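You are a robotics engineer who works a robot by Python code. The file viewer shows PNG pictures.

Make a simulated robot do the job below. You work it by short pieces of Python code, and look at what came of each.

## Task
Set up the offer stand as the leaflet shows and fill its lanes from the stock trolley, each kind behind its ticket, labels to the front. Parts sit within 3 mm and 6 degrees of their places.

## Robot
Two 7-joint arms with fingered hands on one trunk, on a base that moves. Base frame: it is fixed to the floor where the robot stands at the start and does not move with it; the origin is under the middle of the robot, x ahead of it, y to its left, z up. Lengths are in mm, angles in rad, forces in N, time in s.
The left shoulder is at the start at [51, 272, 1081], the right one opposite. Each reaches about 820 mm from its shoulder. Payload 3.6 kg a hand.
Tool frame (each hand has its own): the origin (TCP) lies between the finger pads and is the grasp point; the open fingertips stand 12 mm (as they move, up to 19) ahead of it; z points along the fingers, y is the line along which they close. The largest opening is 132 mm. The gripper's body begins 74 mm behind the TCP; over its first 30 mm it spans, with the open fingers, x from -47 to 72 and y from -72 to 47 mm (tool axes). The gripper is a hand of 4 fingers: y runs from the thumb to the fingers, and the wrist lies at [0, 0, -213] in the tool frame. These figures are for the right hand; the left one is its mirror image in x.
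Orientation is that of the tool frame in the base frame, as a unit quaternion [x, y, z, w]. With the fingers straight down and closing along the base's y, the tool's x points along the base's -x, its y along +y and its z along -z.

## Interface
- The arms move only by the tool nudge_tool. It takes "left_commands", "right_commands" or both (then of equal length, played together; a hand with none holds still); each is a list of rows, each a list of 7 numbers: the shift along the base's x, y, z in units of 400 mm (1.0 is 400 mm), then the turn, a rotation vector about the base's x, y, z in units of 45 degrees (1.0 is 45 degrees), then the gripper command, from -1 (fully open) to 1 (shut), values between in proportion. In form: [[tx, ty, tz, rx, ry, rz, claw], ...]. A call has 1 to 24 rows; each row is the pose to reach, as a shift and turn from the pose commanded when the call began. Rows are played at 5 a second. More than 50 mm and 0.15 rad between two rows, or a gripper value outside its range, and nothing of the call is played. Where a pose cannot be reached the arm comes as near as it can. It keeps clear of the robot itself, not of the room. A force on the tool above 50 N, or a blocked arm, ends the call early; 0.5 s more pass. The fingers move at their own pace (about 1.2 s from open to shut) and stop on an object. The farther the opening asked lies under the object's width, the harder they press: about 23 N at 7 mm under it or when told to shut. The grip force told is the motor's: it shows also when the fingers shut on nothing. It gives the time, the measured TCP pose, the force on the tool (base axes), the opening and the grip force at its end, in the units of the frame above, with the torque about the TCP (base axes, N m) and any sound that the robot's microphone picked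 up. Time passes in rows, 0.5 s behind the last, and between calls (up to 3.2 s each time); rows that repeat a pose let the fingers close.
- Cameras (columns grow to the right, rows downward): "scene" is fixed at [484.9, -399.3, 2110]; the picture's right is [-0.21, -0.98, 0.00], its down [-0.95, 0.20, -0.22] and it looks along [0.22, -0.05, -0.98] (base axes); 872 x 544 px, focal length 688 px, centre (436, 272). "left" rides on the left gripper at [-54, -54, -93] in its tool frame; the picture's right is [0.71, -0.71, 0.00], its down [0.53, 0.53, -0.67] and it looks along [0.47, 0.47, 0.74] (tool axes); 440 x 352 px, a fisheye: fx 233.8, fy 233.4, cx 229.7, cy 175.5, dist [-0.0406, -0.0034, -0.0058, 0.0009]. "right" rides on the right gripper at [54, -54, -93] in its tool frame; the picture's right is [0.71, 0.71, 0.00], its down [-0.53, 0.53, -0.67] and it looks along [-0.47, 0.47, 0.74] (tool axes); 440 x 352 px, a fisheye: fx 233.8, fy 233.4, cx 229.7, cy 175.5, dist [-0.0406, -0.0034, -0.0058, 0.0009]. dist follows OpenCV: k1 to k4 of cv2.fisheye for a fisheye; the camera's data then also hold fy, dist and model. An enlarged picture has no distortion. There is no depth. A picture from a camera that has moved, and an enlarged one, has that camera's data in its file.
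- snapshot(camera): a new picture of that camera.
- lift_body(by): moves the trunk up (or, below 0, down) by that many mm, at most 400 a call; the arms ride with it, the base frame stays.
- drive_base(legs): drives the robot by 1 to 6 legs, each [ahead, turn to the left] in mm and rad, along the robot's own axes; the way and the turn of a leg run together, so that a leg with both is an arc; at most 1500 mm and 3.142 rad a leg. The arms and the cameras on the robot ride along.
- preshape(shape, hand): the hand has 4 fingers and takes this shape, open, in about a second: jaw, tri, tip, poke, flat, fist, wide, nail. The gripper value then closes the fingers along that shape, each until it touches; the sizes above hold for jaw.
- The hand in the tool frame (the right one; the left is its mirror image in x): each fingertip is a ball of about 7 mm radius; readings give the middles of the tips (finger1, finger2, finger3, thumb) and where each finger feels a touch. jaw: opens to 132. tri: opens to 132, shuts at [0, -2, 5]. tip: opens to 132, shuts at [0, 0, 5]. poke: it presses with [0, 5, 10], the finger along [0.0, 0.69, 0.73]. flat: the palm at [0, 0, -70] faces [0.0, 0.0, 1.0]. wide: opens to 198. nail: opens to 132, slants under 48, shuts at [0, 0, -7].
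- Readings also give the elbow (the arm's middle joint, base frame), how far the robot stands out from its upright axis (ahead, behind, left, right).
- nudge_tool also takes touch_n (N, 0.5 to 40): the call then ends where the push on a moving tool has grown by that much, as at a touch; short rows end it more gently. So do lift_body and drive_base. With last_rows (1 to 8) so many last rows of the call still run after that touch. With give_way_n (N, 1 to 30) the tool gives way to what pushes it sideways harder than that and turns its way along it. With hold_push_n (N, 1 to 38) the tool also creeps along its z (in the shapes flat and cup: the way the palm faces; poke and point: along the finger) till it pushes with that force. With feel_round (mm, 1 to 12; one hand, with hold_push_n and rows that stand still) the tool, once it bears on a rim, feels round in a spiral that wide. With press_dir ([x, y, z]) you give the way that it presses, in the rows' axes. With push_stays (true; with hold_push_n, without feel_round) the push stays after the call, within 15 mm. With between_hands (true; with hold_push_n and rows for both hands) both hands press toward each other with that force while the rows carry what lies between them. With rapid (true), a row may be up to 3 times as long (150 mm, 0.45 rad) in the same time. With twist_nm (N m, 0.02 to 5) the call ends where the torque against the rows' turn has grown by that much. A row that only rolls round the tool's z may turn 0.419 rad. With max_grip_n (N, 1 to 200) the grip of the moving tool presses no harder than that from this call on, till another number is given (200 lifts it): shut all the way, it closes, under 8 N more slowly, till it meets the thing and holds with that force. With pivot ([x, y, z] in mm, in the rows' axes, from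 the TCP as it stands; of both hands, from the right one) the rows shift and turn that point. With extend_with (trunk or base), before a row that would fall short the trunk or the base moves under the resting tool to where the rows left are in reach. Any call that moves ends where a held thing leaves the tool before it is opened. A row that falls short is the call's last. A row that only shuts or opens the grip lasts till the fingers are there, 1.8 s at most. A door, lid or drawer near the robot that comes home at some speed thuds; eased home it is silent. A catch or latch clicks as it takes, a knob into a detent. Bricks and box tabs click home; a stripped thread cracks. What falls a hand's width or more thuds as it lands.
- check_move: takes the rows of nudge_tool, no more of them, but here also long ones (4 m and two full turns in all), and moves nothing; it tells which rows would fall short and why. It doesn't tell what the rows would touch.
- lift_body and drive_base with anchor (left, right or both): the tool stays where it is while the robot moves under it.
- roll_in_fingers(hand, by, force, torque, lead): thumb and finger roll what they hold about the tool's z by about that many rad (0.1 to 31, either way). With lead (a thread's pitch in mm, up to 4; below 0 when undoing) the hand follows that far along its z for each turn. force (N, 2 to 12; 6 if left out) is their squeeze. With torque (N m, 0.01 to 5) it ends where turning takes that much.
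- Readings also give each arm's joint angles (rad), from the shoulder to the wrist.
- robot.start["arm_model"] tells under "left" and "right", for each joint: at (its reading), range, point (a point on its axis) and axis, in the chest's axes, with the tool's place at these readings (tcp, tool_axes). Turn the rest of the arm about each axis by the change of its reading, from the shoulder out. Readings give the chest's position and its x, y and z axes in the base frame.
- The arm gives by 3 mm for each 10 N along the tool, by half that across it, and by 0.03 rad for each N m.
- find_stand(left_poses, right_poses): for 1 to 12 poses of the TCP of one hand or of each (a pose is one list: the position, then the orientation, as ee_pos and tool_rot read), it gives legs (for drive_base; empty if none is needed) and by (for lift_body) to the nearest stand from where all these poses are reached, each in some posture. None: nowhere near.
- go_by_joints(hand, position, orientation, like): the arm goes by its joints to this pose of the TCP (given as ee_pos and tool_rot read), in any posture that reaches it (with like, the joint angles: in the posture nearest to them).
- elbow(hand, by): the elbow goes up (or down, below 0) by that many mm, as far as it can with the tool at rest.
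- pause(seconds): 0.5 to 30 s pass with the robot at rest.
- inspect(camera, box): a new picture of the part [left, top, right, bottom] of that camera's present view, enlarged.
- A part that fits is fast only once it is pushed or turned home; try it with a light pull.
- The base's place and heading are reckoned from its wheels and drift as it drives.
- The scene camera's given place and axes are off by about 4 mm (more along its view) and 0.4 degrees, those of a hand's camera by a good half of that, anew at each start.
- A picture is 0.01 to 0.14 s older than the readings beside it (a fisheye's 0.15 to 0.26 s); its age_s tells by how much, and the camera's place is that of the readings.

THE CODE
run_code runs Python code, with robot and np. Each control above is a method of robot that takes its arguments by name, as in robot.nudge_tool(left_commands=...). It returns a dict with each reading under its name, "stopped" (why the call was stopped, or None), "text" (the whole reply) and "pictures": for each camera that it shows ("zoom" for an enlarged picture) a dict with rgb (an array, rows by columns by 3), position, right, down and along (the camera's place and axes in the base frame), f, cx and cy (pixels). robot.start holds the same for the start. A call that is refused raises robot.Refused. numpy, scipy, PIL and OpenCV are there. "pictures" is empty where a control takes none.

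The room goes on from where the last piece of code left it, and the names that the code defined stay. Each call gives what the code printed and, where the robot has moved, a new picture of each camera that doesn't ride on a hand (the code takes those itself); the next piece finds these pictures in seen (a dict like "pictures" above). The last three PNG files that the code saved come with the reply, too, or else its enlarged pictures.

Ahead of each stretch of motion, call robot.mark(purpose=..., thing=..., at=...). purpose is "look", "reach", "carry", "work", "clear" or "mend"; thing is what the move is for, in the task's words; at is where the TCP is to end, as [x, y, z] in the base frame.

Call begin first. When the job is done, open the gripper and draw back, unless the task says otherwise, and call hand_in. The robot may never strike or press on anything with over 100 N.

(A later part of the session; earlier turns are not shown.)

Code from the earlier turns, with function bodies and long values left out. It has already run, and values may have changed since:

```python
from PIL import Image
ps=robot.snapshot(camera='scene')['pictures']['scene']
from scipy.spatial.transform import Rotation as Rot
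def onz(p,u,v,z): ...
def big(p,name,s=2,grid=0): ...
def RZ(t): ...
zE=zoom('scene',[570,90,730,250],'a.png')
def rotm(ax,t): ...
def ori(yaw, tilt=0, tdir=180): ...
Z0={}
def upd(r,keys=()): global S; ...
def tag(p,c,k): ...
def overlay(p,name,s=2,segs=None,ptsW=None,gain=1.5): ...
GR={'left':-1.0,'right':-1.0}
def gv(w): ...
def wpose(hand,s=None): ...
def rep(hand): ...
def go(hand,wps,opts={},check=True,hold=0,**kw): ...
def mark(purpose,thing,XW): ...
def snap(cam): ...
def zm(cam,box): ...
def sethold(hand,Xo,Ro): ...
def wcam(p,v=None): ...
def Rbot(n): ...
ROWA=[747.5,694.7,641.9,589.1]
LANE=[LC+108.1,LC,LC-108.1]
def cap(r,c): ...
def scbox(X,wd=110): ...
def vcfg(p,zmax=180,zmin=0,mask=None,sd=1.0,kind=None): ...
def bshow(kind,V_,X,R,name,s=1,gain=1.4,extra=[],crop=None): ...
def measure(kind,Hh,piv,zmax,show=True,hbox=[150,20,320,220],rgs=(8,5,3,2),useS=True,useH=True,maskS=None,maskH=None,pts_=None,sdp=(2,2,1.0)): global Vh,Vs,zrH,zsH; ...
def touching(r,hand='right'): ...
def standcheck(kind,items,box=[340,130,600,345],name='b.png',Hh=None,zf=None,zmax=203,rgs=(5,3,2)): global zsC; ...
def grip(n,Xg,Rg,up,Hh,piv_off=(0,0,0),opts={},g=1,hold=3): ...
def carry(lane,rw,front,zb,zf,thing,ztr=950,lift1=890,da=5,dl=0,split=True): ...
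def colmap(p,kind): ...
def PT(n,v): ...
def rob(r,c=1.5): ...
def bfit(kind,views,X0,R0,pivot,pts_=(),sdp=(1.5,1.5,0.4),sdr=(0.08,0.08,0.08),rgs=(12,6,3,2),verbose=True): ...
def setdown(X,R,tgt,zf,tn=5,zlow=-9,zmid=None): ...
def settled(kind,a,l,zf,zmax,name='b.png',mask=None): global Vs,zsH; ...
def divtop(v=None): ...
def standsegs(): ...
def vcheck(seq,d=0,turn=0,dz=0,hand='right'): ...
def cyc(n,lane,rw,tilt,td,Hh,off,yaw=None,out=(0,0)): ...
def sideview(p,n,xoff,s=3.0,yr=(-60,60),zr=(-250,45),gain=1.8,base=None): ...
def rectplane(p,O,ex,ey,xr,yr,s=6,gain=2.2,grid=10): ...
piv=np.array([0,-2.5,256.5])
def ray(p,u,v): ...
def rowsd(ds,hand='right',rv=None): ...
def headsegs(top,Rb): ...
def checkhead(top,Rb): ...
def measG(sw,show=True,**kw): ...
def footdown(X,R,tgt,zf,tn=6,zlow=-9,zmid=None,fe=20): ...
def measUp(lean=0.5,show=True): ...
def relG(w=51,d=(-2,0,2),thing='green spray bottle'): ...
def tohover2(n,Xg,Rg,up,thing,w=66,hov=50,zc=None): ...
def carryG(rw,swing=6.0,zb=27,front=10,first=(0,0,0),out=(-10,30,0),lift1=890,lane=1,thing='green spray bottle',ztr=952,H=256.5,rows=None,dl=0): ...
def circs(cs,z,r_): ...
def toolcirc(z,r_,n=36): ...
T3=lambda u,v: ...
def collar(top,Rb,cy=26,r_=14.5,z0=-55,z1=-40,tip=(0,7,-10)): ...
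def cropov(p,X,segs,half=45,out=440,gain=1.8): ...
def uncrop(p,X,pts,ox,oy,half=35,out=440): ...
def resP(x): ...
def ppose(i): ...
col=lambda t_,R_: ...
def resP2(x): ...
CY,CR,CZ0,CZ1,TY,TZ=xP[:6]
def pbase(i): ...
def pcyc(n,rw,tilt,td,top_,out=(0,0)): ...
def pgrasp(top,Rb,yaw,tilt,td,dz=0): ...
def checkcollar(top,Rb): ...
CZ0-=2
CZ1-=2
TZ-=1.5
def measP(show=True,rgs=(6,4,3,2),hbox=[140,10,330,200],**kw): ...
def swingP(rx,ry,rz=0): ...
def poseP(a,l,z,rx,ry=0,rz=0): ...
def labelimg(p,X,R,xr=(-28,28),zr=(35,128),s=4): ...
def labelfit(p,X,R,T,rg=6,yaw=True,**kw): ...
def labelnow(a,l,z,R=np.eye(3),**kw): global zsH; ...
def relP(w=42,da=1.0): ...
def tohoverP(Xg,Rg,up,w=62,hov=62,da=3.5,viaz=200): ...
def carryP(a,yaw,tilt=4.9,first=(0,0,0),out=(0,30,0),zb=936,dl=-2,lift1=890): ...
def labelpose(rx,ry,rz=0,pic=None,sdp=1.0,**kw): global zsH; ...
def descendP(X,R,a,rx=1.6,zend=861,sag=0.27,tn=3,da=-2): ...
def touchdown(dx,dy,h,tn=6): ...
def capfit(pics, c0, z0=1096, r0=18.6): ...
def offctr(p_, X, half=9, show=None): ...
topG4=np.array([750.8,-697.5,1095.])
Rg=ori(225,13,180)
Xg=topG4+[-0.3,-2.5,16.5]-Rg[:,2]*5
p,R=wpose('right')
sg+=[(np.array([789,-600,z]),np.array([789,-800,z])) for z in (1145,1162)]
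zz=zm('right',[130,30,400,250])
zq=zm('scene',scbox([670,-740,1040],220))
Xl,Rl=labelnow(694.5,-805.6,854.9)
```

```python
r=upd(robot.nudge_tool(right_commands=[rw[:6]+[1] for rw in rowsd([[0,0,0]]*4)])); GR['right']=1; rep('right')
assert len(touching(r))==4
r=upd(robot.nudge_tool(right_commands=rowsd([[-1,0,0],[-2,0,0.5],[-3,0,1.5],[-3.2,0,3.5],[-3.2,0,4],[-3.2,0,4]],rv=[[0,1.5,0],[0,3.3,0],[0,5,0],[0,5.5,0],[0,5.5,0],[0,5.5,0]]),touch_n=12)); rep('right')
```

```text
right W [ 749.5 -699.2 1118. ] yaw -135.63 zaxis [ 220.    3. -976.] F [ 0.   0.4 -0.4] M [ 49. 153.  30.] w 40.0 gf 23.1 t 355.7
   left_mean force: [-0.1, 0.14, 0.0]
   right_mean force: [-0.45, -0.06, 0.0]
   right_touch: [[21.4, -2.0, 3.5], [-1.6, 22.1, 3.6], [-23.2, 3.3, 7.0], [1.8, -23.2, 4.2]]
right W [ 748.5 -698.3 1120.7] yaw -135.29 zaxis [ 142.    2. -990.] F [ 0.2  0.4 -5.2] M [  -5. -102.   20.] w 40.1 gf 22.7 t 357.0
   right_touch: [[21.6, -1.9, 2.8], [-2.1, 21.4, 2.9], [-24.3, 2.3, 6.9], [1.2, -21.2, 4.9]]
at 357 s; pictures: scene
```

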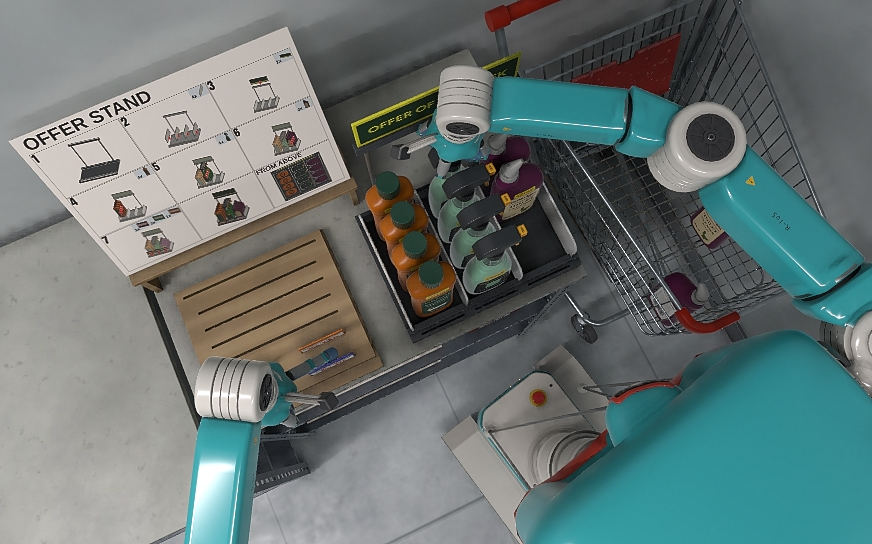

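```python
X1,R1_=measUp(0.5)
```

```text
pred [ 751.5 -695.8  859.3] [-0.  -0.5  0. ]
base [ 745.1 -703.1  859.4] rpy [-1.4, 0.9, 5.7] grip shift [-0.3 -0.6  0.1] n [49, 64] med res 0.56
at 357 s; pictures: a.png, b.png
```

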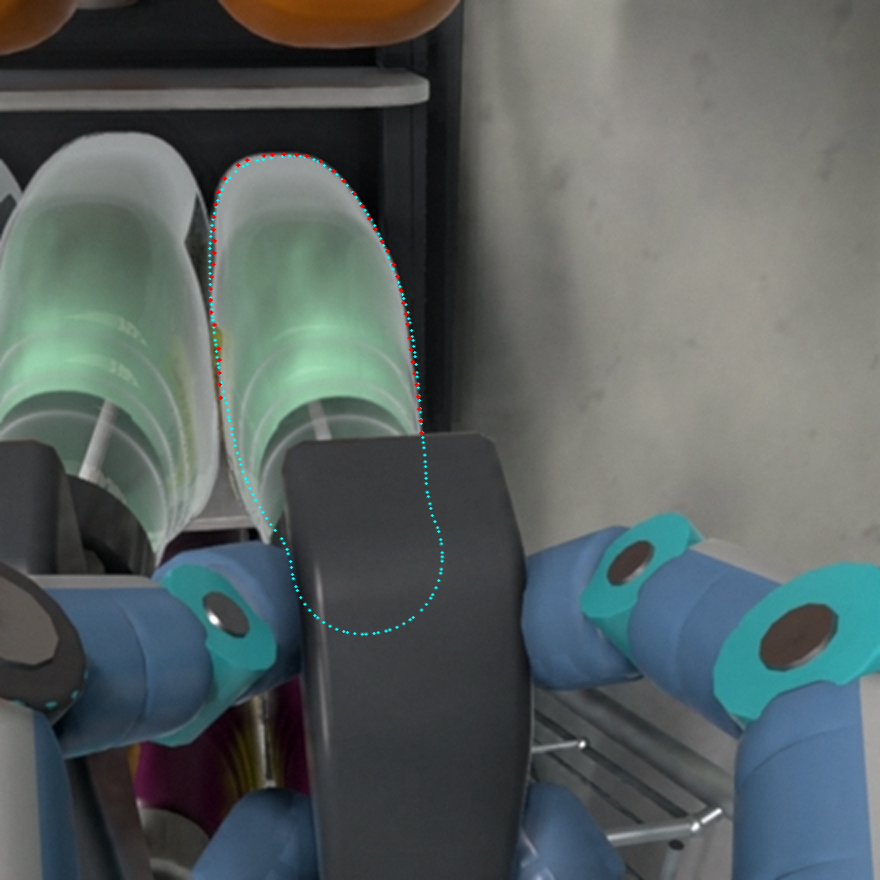

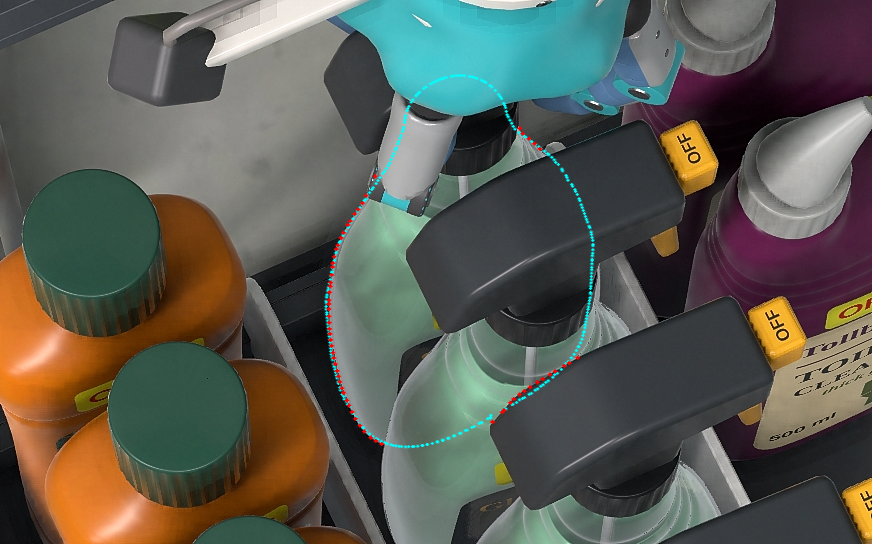

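```python
mS=lambda e,z,nn:e[:,0]<400
def measUp2(lean=0,yaw=0):
    p,R=wpose('right'); P0=p+R[:,2]*5; R0=RZ(np.radians(yaw))@rotm([0,1,0],np.radians(-lean)); sethold('right',P0-R0@piv,R0)
    X,R=measure('G',240,piv,150,hbox=[150,20,320,190],rgs=(6,4,3,2),sdp=(1.5,1.5,1),maskS=mS,show=False)
    zz=zm('right',[130,30,330,230]); sg=headsegs(X+R[:,2]*240,R)+headsegs(np.array([695.6,-697.5,1095]),RZ(0))
    bshow('G',vcfg(zz),X,R,'a.png',2,extra=sg); return X,R
X1,R1_=measUp2(-0.9,3)
```

```text
pred [ 745.1 -696.   859.3] [-0.   0.9  3. ]
base [ 742.7 -703.2  859.3] rpy [-1.5, 1.5, 0.9] grip shift [ 0.  -0.5 -0. ] n [51, 44] med res 0.36
at 357 s; pictures: a.png
```

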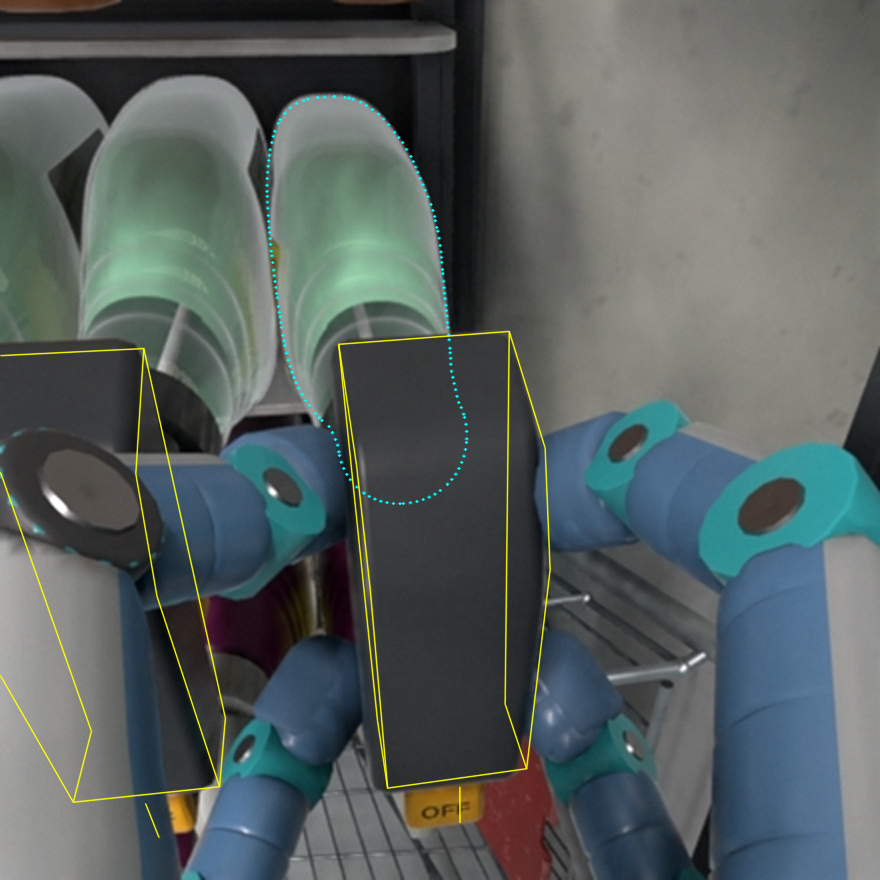

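```python
r=upd(robot.nudge_tool(right_commands=rowsd([[-0.7,-0.4,0],[-1.4,-0.8,-0.5],[-1.4,-0.8,-0.8]],rv=[[0.7,-0.9,0],[1.5,-1.9,0],[1.5,-1.9,0]]))); rep('right')
```

```text
right W [ 745.4 -700.  1120.7] yaw -135.49 zaxis [ 167.   25. -986.] F [ 0.7 -1.  -6.5] M [15. 58.  0.] w 39.8 gf 22.9 t 358.1
   right_touch: [[20.3, -2.0, 3.1], [-2.2, 21.3, 3.0], [-24.9, 3.2, 6.8], [1.8, -21.3, 4.9]]
at 358 s; pictures: scene
```

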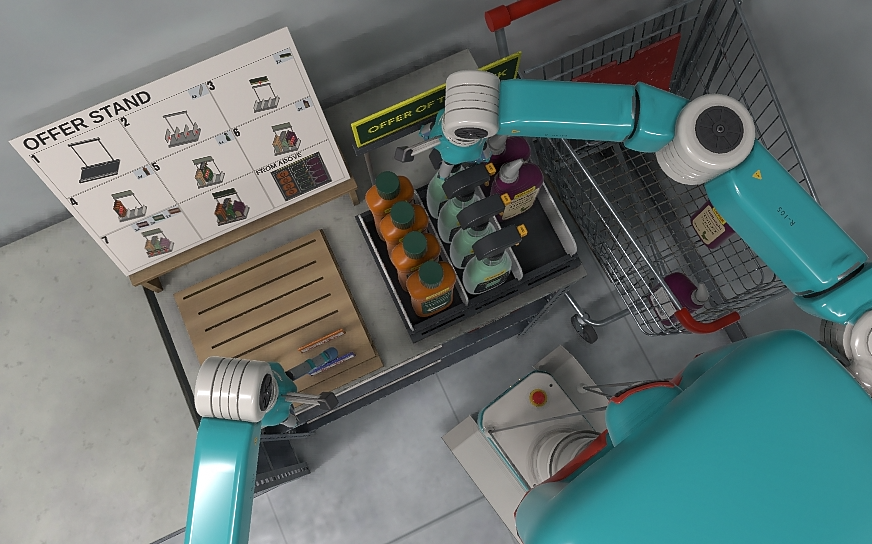

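```python
X1,R1_=measUp2(0,0)
```

```text
pred [ 746.3 -697.4  859.3] [0. 0. 0.]
base [ 746.9 -699.1  858.9] rpy [-0.2, 0.0, 0.7] grip shift [ 0.8 -1.  -0.4] n [60, 49] med res 0.44
at 358 s; pictures: a.png
```

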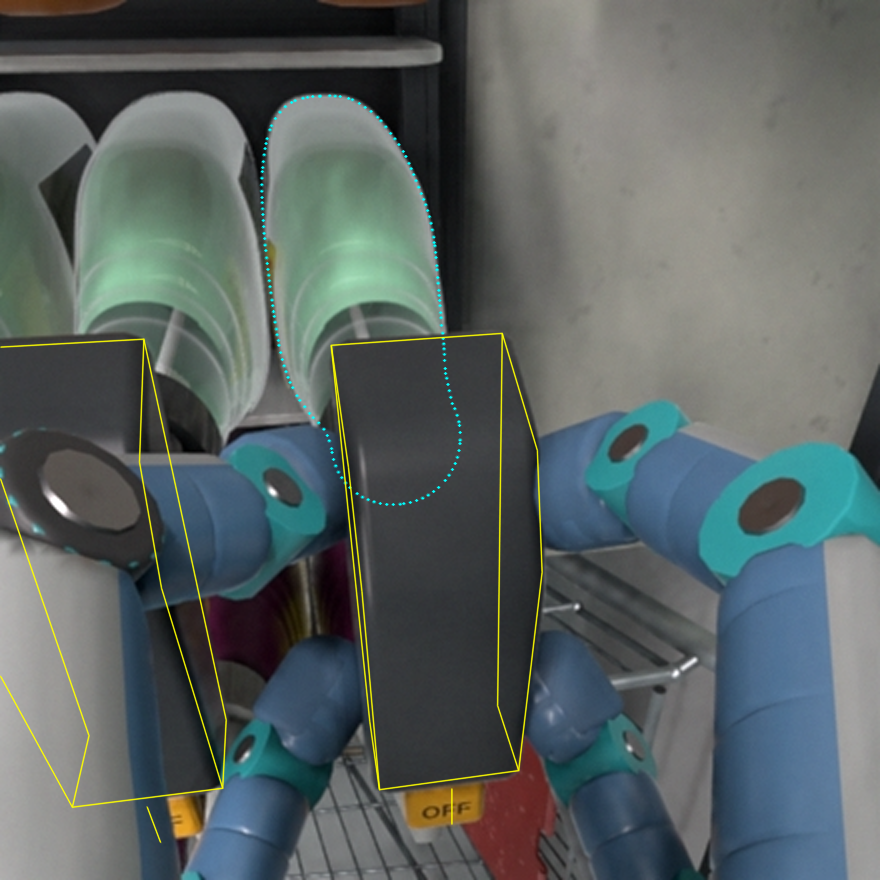

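```python
r=upd(robot.nudge_tool(right_commands=rowsd([[0.7,1.3,-0.5],[0.7,1.5,-2],[0.7,1.5,-4],[0.7,1.5,-6],[0.7,1.5,-8]]),touch_n=5)); rep('right')
```

```text
right W [ 746.4 -697.7 1116.2] yaw -135.24 zaxis [ 169.   24. -985.] F [-0.4 -0.3  2.3] M [-58.  15.  10.] w 40.2 gf 23.2 t 359.6
   right_touch: [[20.8, -2.5, 2.8], [-2.1, 21.3, 3.1], [-23.8, 3.1, 6.8], [1.7, -22.0, 5.4]]
at 360 s; pictures: scene
```

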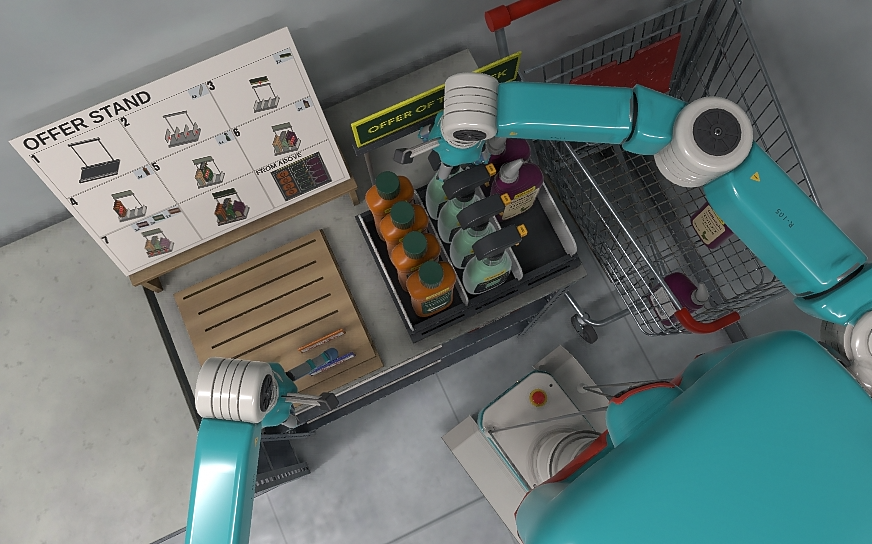

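```python
X1,R1_=measUp2(0,0)
```

```text
pred [ 747.3 -695.1  854.8] [0. 0. 0.]
base [ 745.5 -697.1  854.7] rpy [-0.3, 0.3, 0.1] grip shift [-0.2 -0.7 -0. ] n [61, 50] med res 0.36
at 360 s; pictures: a.png
```

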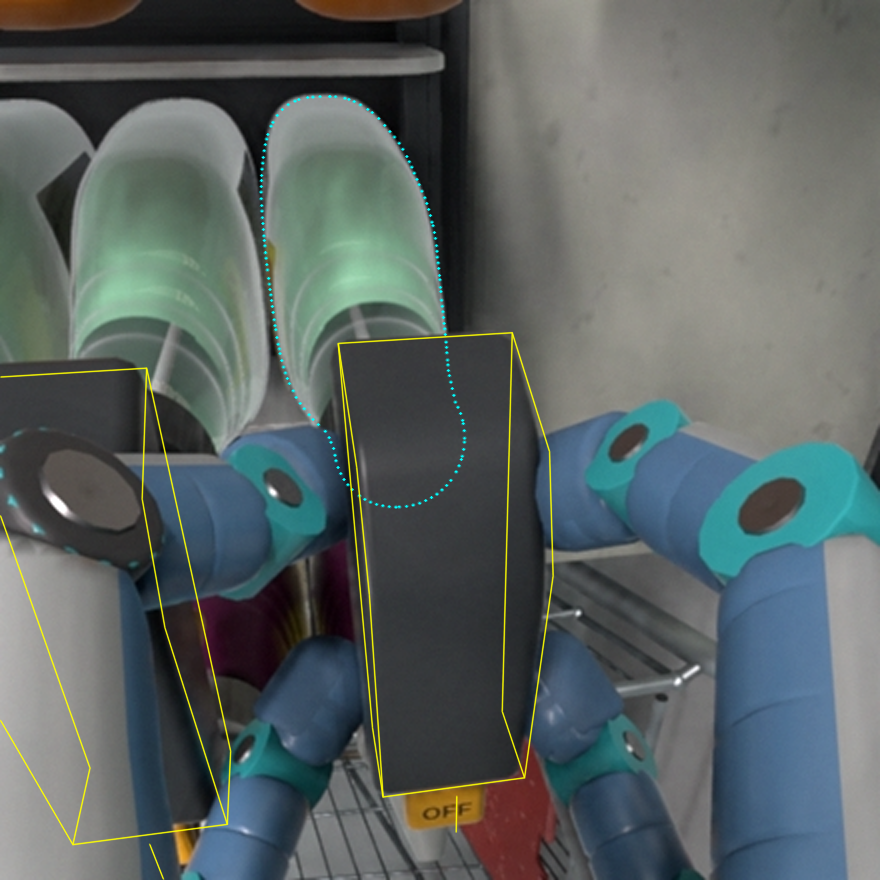

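```python
mark('clear','green spray bottle',wpose('right')[0]+[-20,0,60])
r=upd(robot.nudge_tool(right_commands=[rw[:6]+[gv(51)] for rw in rowsd([[0.3,0,1],[0.6,0,2],[0.6,0,3],[0.6,0,3]])])); GR['right']=gv(51); rep('right')
n='P2'; top,Rb=ppose(2); up=Rb[:,2]
Xg,Rg=pgrasp(top,Rb,225,12,270,dz=1.2)
r=upd(robot.nudge_tool(right_commands=rowsd([[0,0,5],[0,0,11],[-1,0,17],[-3,0,23]]),touch_n=4)); rep('right')
assert r['stopped'] is None
p,R=wpose('right'); mark('reach','purple bottle',Xg)
wp=[(p+[-20,-3,22],R),(p+[-60,-110,35],R),(Xg+up*200+[0,30,0],Rg,gv(62)),(Xg+up*62,Rg,gv(62))]
r=go('right',wp,step=47,rstep=0.14,blend=40)
```

```text
right W [ 746.8 -699.3 1116.1] yaw -135.24 zaxis [ 169.   24. -985.] F [ 0.3 -0.5  0.9] M [19. -5. 30.] w 51.1 gf 0.1 t 361.6
   right_touch: [-, -, [-51.6, -6.5, -15.0], [4.5, -25.7, 4.6]]
right W [ 743.8 -697.8 1139.9] yaw -135.34 zaxis [ 169.   24. -985.] F [ 0.2  0.1 -0.3] M [-29.   7.  10.] w 51.1 gf 0.0 t 363.0
right W [  553.  -1244.9   859.7] yaw 137.09 zaxis [ 162.    2. -987.] F [-0.4 -0.7  0. ] M [  5. -22. -20.] w 60.4 gf 0.0 t 367.2
at 367 s; pictures: scene
```

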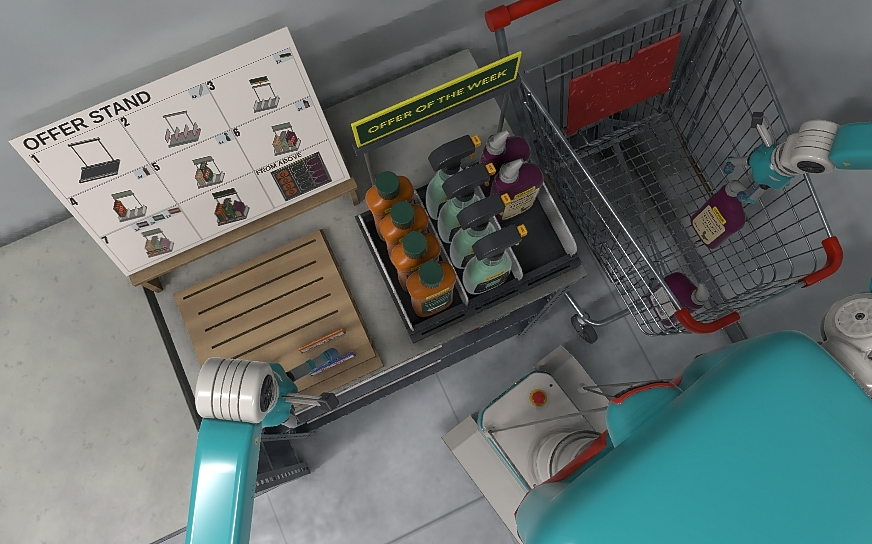

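```python
zp7,zp7s=checkcollar(top,Rb)
Xl,Rl=labelnow(694.5,-805.6,854.9)
zq=zm('scene',scbox([680,-730,1090],200)); overlay(zq,'c.png',2,sum([headsegs(np.array([a_,-697.5,1095]),RZ(0)) for a_ in ROWA],[])+sum([col(np.array([a_,LANE[2],1097]),RZ(0)) for a_ in ROWA[:2]],[]),gain=1.6)
```

```text
label fit [ 694.8 -803.4  854.9] dyaw -0.2 ncc 0.89
at 367 s; pictures: a.png, c.png
```

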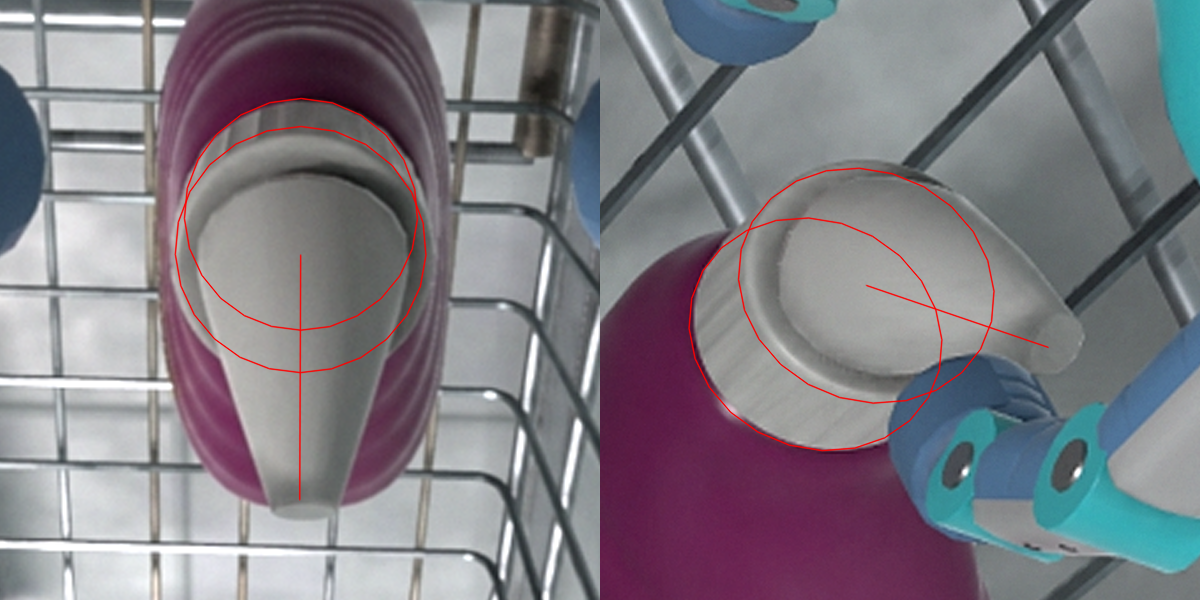

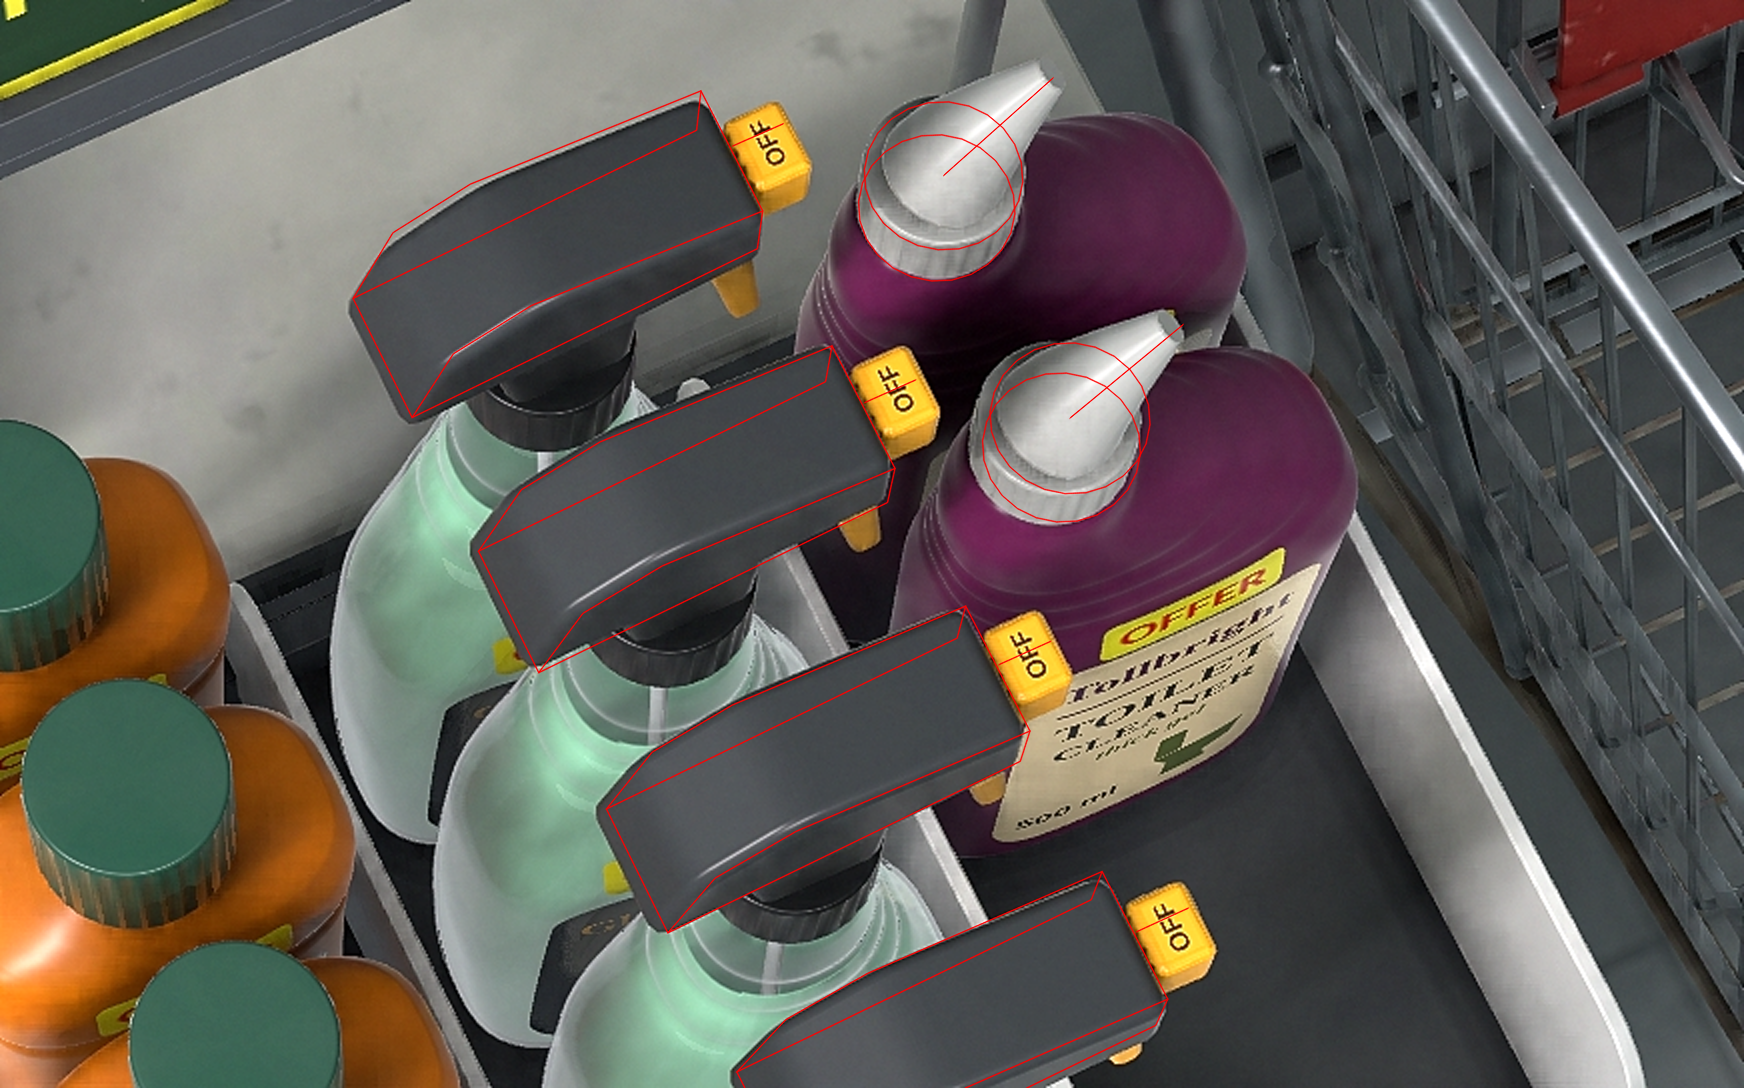

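```python
Xg,Rg=pgrasp(top,Rb,225,12,270,dz=1.2)
r=grip(n,Xg,Rg,up,240)
sethold('right',top-Rb[:,2]*240,Rb)
r=carryP(ROWA[2]-6,225,tilt=1.8,dl=0)
```

```text
right W [  551.3 -1240.4   794. ] yaw 136.72 zaxis [ 159.    3. -987.] F [-0.1  0.1  0.7] M [-19.   5.   0.] w 60.4 gf 0.0 t 368.8
right W [  551.7 -1242.5   795.3] yaw 136.70 zaxis [ 157.    7. -988.] F [-0.2 -0.3 -0.6] M [-9. 85.  0.] w 24.9 gf 16.2 t 371.3
   left_mean force: [-0.1, -0.26, 0.06]
   right_mean force: [0.13, -0.05, 0.07]
   right_touch: [[14.8, 1.0, 5.4], [-0.2, 16.9, 5.3], [-16.3, 1.2, 5.4], [-0.4, -12.7, 4.0]]
rows 21
right W [ 638.6 -781.9 1143.9] yaw -134.99 zaxis [  -4.   36. -999.] F [-0.  -0.1 -6.2] M [167.   9.  20.] w 25.0 gf 23.0 t 376.0
   right_touch: [[14.9, 2.0, 4.5], [-0.7, 17.9, 4.9], [-15.8, 1.7, 5.2], [0.0, -12.4, 4.1]]
at 376 s; pictures: scene
```

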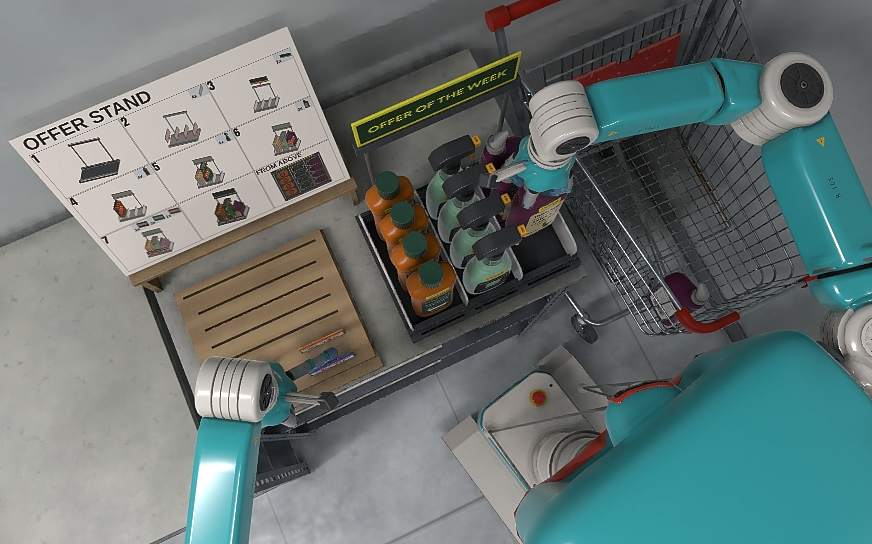

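```python
swingP(0,0)
X2_,R2_=measP(rgs=(8,5,3,2))
X1,R1_=labelpose(0,0,0,pic=zsH)
```

```text
pred [ 639.  -807.9  939.3] [0. 0. 0.]
base [ 632.1 -803.3  938.9] rpy [1.3, 2.5, 2.6] grip shift [ 0.8  0.5 -0. ] n [11, 67] med res 0.28
base [ 633.  -804.6  937.3] rpy [1.1 2.3 3.1] piv shift [0.9 0.3] ncc 0.97
at 377 s; pictures: a.png, b.png
```

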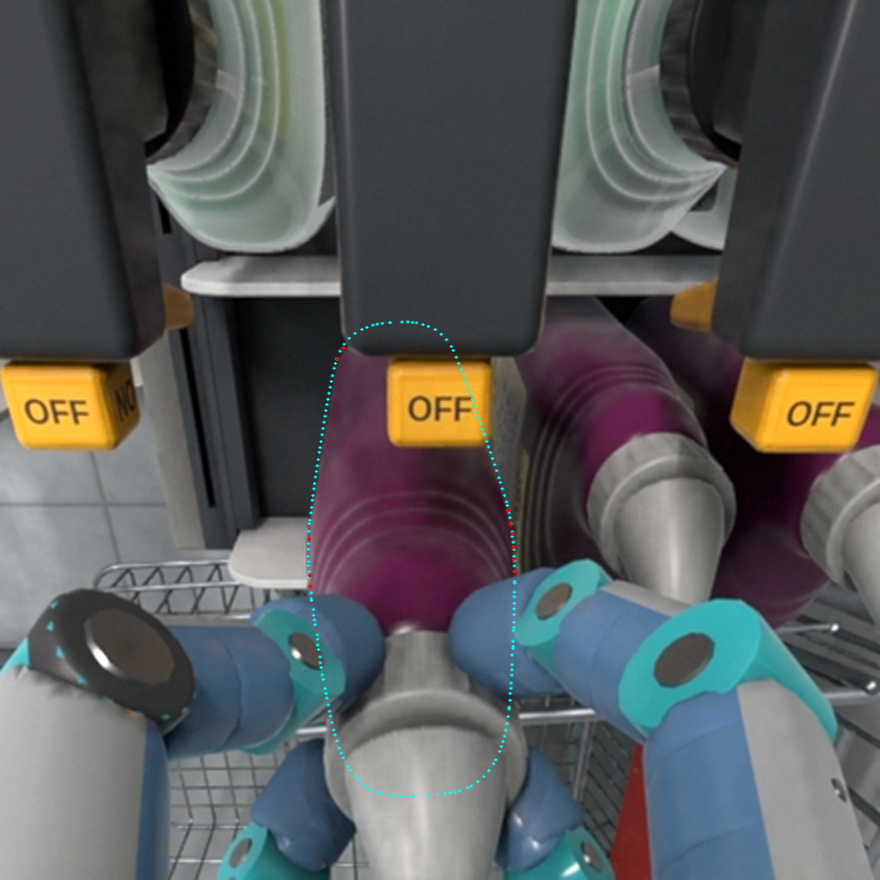

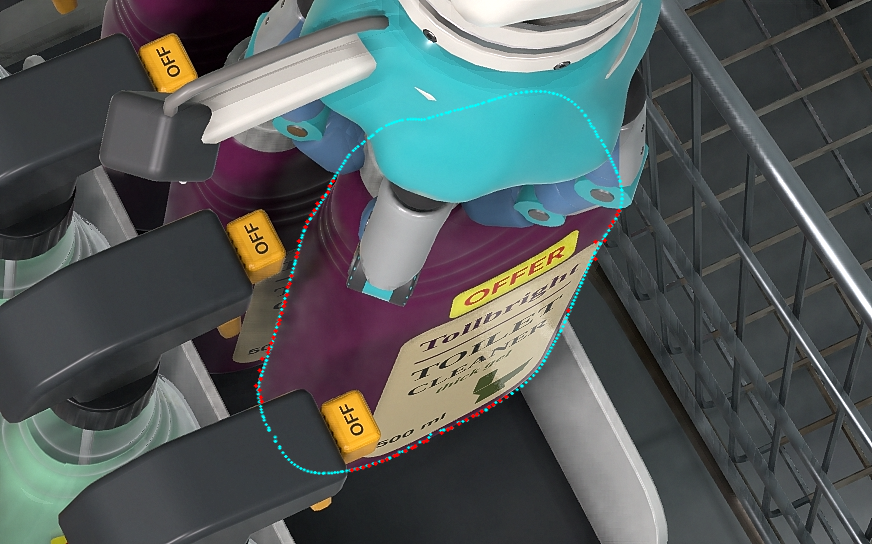

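```python
X1=(X1+X2_)/2; R1_=Rot.from_euler('xyz',[1.2,2.7,2.8],degrees=True).as_matrix()
r=descendP(X1,R1_,641.6,rx=0.3,da=-2.5)
```

```text
right W [ 637.7 -779.3 1065.5] yaw -137.65 zaxis [  44.   13. -999.] F [ 0.2 -0.8 -6. ] M [146.   4. -20.] w 24.4 gf 23.1 t 381.4
   right_touch: [[14.1, 1.4, 4.7], [0.1, 16.9, 5.4], [-14.7, 0.3, 5.8], [0.0, -11.7, 3.9]]
at 381 s; pictures: scene
```

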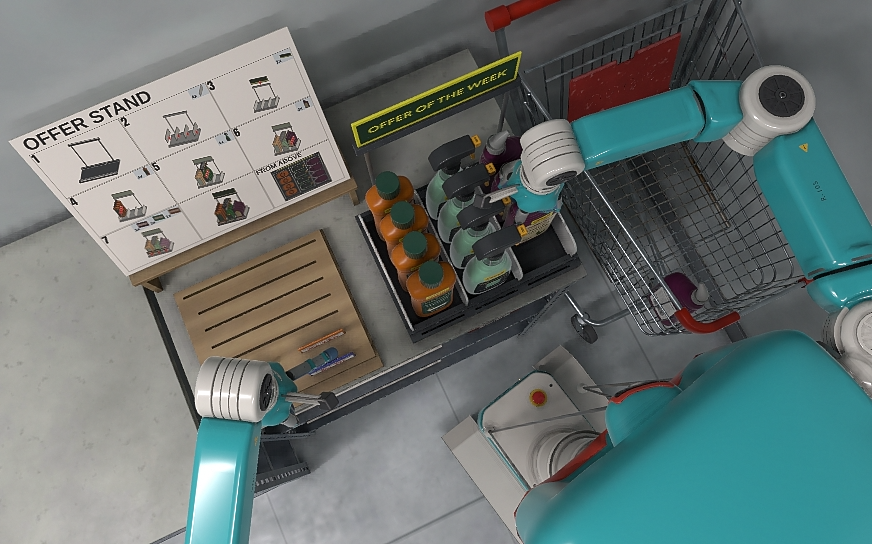

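```python
X1,R1_=labelpose(0.5,0,0)
Image.fromarray(np.clip(np.asarray(zsH['rgb'])*1.6,0,255).astype(np.uint8)).save('a.png')
```

```text
base [ 641.4 -807.9  859.3] rpy [-0.4 -0.1  0.4] piv shift [ 2.3 -0.8] ncc 0.85
at 382 s; pictures: a.png
```

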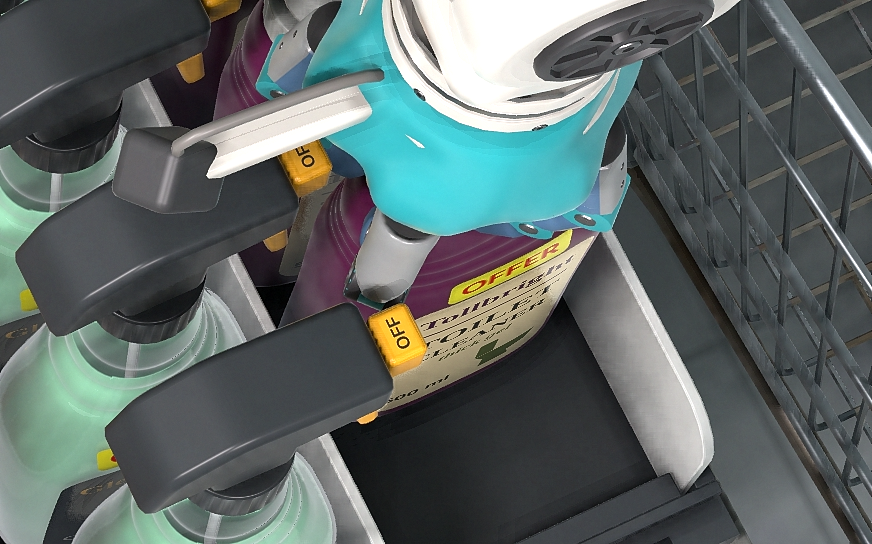

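```python
r=touchdown(0.3,1.3,6)
```

```text
STOPPED: stopped in row 4 (right hand): the force on the tool changed by as much as was asked; the commanded pose now lies on the row's line, as far along as the tool got
right W [ 639.1 -777.4 1058.5] yaw -137.65 zaxis [  44.   13. -999.] F [ 1.1  0.3 -2.2] M [141. -15.   0.] w 24.8 gf 22.9 t 383.3
   right_touch: [[13.5, 1.3, 5.4], [0.4, 16.5, 5.2], [-14.9, 1.0, 4.0], [-0.1, -11.8, 4.6]]
at 383 s; pictures: scene
```

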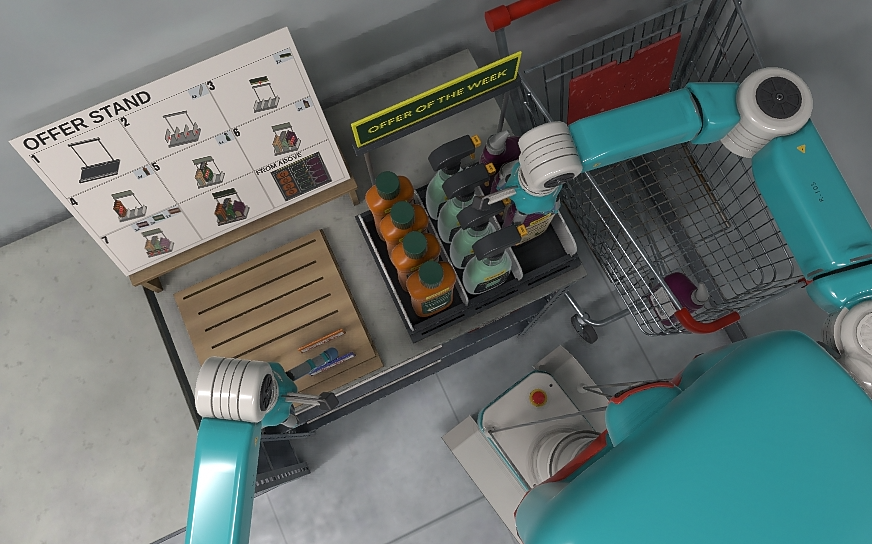

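```python
X1,R1_=labelpose(0,0,0)
Xl,Rl=labelnow(641.9,-805.6,854.9)
top1=cap(0,0); Rb1=Rbot('P1')
zz=zm('scene',scbox(top1+[0,0,-100],150)); bshow('P',vcfg(zz),top1-Rb1[:,2]*240,Rb1,'a.png',extra=collar(top1,Rb1,CY,CR,CZ0+1.5,CZ1+1.5,(0,TY,TZ)));
```

```text
base [ 641.6 -806.8  852.4] rpy [-0.5  0.   0.4] piv shift [ 1.7 -1.1] ncc 0.80
label fit [ 641.2 -805.3  854.9] dyaw 0.5 ncc 0.78
at 383 s; pictures: a.png
```

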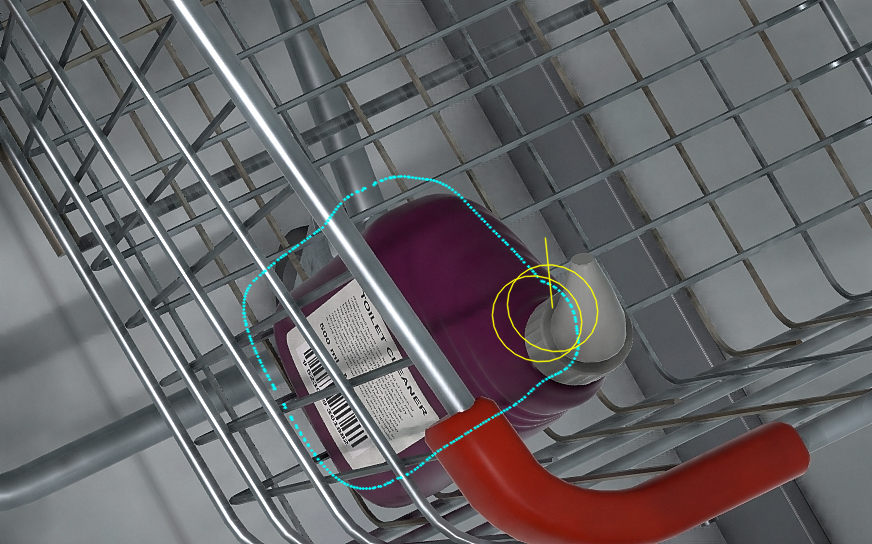

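```python
Xa,Ra=bfit('P',[vcfg(zz,zmax=180,sd=1.5)],top1-Rb1[:,2]*240+[-10,-7,0.5],Rb1,[0,0,0],sdp=(5,5,0.3),sdr=(0.003,0.003,0.06),rgs=(6,4,3,2))
top1b=Xa+Ra[:,2]*240; print(top1b-top1)
sg=collar(top1b,Ra,CY,CR,CZ0+1.5,CZ1+1.5,(0,TY,TZ))
Xc_=top1b+Ra@[0,22,-28]
Image.fromarray(np.hstack([cropov(q,Xc_,sg,70,430) for q in (zz,zE,Z0)])).save('a.png')
for uv in ((445,420),(480,490),(540,515),(620,505),(790,445)): print(onz(wcam(zz),*uv,862))
print('collar',top1b+Ra@[0,CY,-38])
```

```text
base [  404.6 -1067.4   597.8] rpy [2.8, 0.0, 89.2] grip shift [-1.2  0.7 -0. ] n [91] med res 0.36
[-11.3  -6.5   0.5]
Traceback (most recent call last):
  File "code242", line 5, in <module>
    Image.fromarray(np.hstack([cropov(q,Xc_,sg,70,430) for q in (zz,zE,Z0)])).save('a.png')
                               ~~~~~~^^^^^^^^^^^^^^^^^
  File "code175", line 8, in cropov
    c=wcam(p); uv=proj(c,X)[0]; d=(X-c['position'])@c['along']; hp=half*c['f']/d; s=out/(2*hp)
  File "code72", line 10, in wcam
    v=v or V(); c,k=p['cam'],p['st']; sh=shot(p)
                    ~^^^^^^^
KeyError: 'cam'
at 383 s; pictures: none, as the robot has not moved
```

```python
pics=[zz]
for q in (zE,Z0,ps):
    try:
        q2=q if 'cam' in q else tag(dict(q),'scene',0); wcam(q2); pics.append(q2)
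    except Exception as e: print('skip',type(q),e)
Image.fromarray(np.hstack([cropov(q,Xc_,sg,70,400) for q in pics])).save('a.png')
for uv in ((445,420),(480,490),(540,515),(620,505),(790,445)): print(onz(wcam(zz),*uv,862))
print('collar',top1b+Ra@[0,CY,-38])
```

```text
skip <class 'dict'> 'right'
[ 382.4 -989.1  862. ]
[ 358.4 -988.1  862. ]
[  343.5 -1001.2   862. ]
[  335.6 -1025.5   862. ]
[  329.4 -1083.4   862. ]
collar [  388.5 -1067.2   800.8]
at 383 s; pictures: a.png
```

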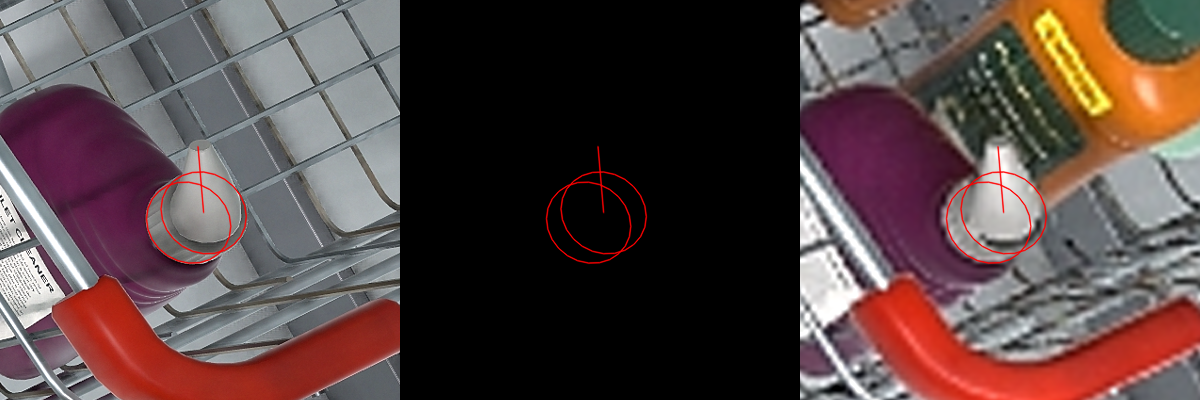

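```python
mark('clear','purple bottle',wpose('right')[0]+[0,-30,60])
rows=rowsd([[0,0,-0.3],[0.8,-1,-0.5],[1.2,-2,-0.5]],rv=[[0.5,0.3,0],[2.8,1.5,0],[4.5,2.3,0]])
for rw in rows: rw[6]=gv(46)
r=upd(robot.nudge_tool(right_commands=rows)); GR['right']=gv(46); rep('right')
n='P1'; top,Rb=top1b,Ra; up=Rb[:,2]
Xg,Rg=pgrasp(top,Rb,45,12,270,dz=1.2)
print(vcheck(pcyc('P1',3,12,270,top,(70,-40))))
```

```text
right W [ 638.1 -782.5 1057.5] yaw -137.61 zaxis [   2.   89. -996.] F [-0.3  0.6  0.3] M [ 0.  0. 10.] w 46.4 gf 0.0 t 384.4
OK
at 384 s; pictures: scene
```

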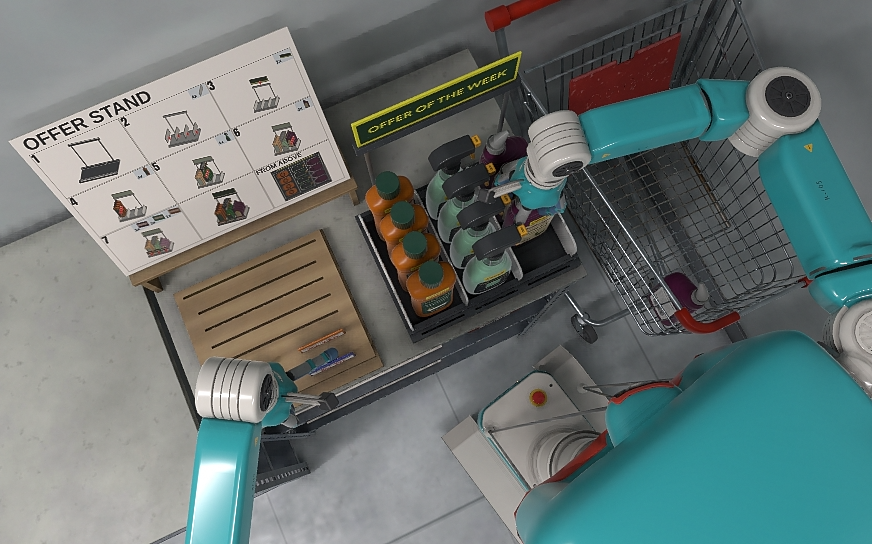

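```python
r=upd(robot.nudge_tool(right_commands=rowsd([[1,-1.5,5],[2,-5,10],[2,-10,15],[1,-16,25],[-3,-26,45]]))); rep('right')
p,R=wpose('right'); mark('reach','purple bottle',Xg)
wp=[(p+[-15,-70,20],R),(Xg+up*220+[70,-20,0],Rg,gv(55)),(Xg+up*110+[8,0,0],Rg,gv(55)),(Xg+up*62,Rg,gv(55))]
r=go('right',wp,step=47,rstep=0.14,blend=40)
```

```text
right W [ 636.9 -806.6 1102.6] yaw -137.50 zaxis [   4.   92. -996.] F [-0.5  0.3  1.2] M [ 22.   5. -20.] w 45.9 gf 0.1 t 385.9
right W [  392.9 -1067.4   867.9] yaw 134.87 zaxis [-256.   -3. -967.] F [0.3 0.5 0.5] M [-24.  27.  20.] w 53.4 gf 0.1 t 390.7
at 391 s; pictures: scene
```

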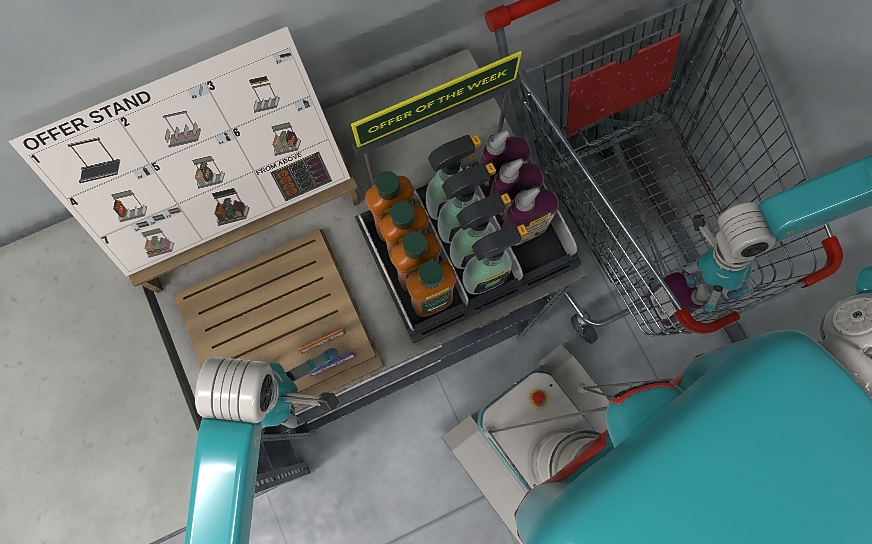

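```python
zp8,zp8s=checkcollar(top,Rb)
big(snap('right'),'b.png')
Xl,Rl=labelnow(641.9,-805.6,854.9)
zq=zm('scene',scbox([650,-760,1050],200)); overlay(zq,'c.png',1,sum([headsegs(np.array([a_,-697.5,1095]),RZ(0)) for a_ in ROWA],[])+sum([col(np.array([a_,LANE[2],1097]),RZ(0)) for a_ in ROWA[:3]],[]),gain=1.6)
```

```text
label fit [ 641.6 -805.4  854.9] dyaw 0.4 ncc 0.74
at 391 s; pictures: a.png, b.png, c.png
```

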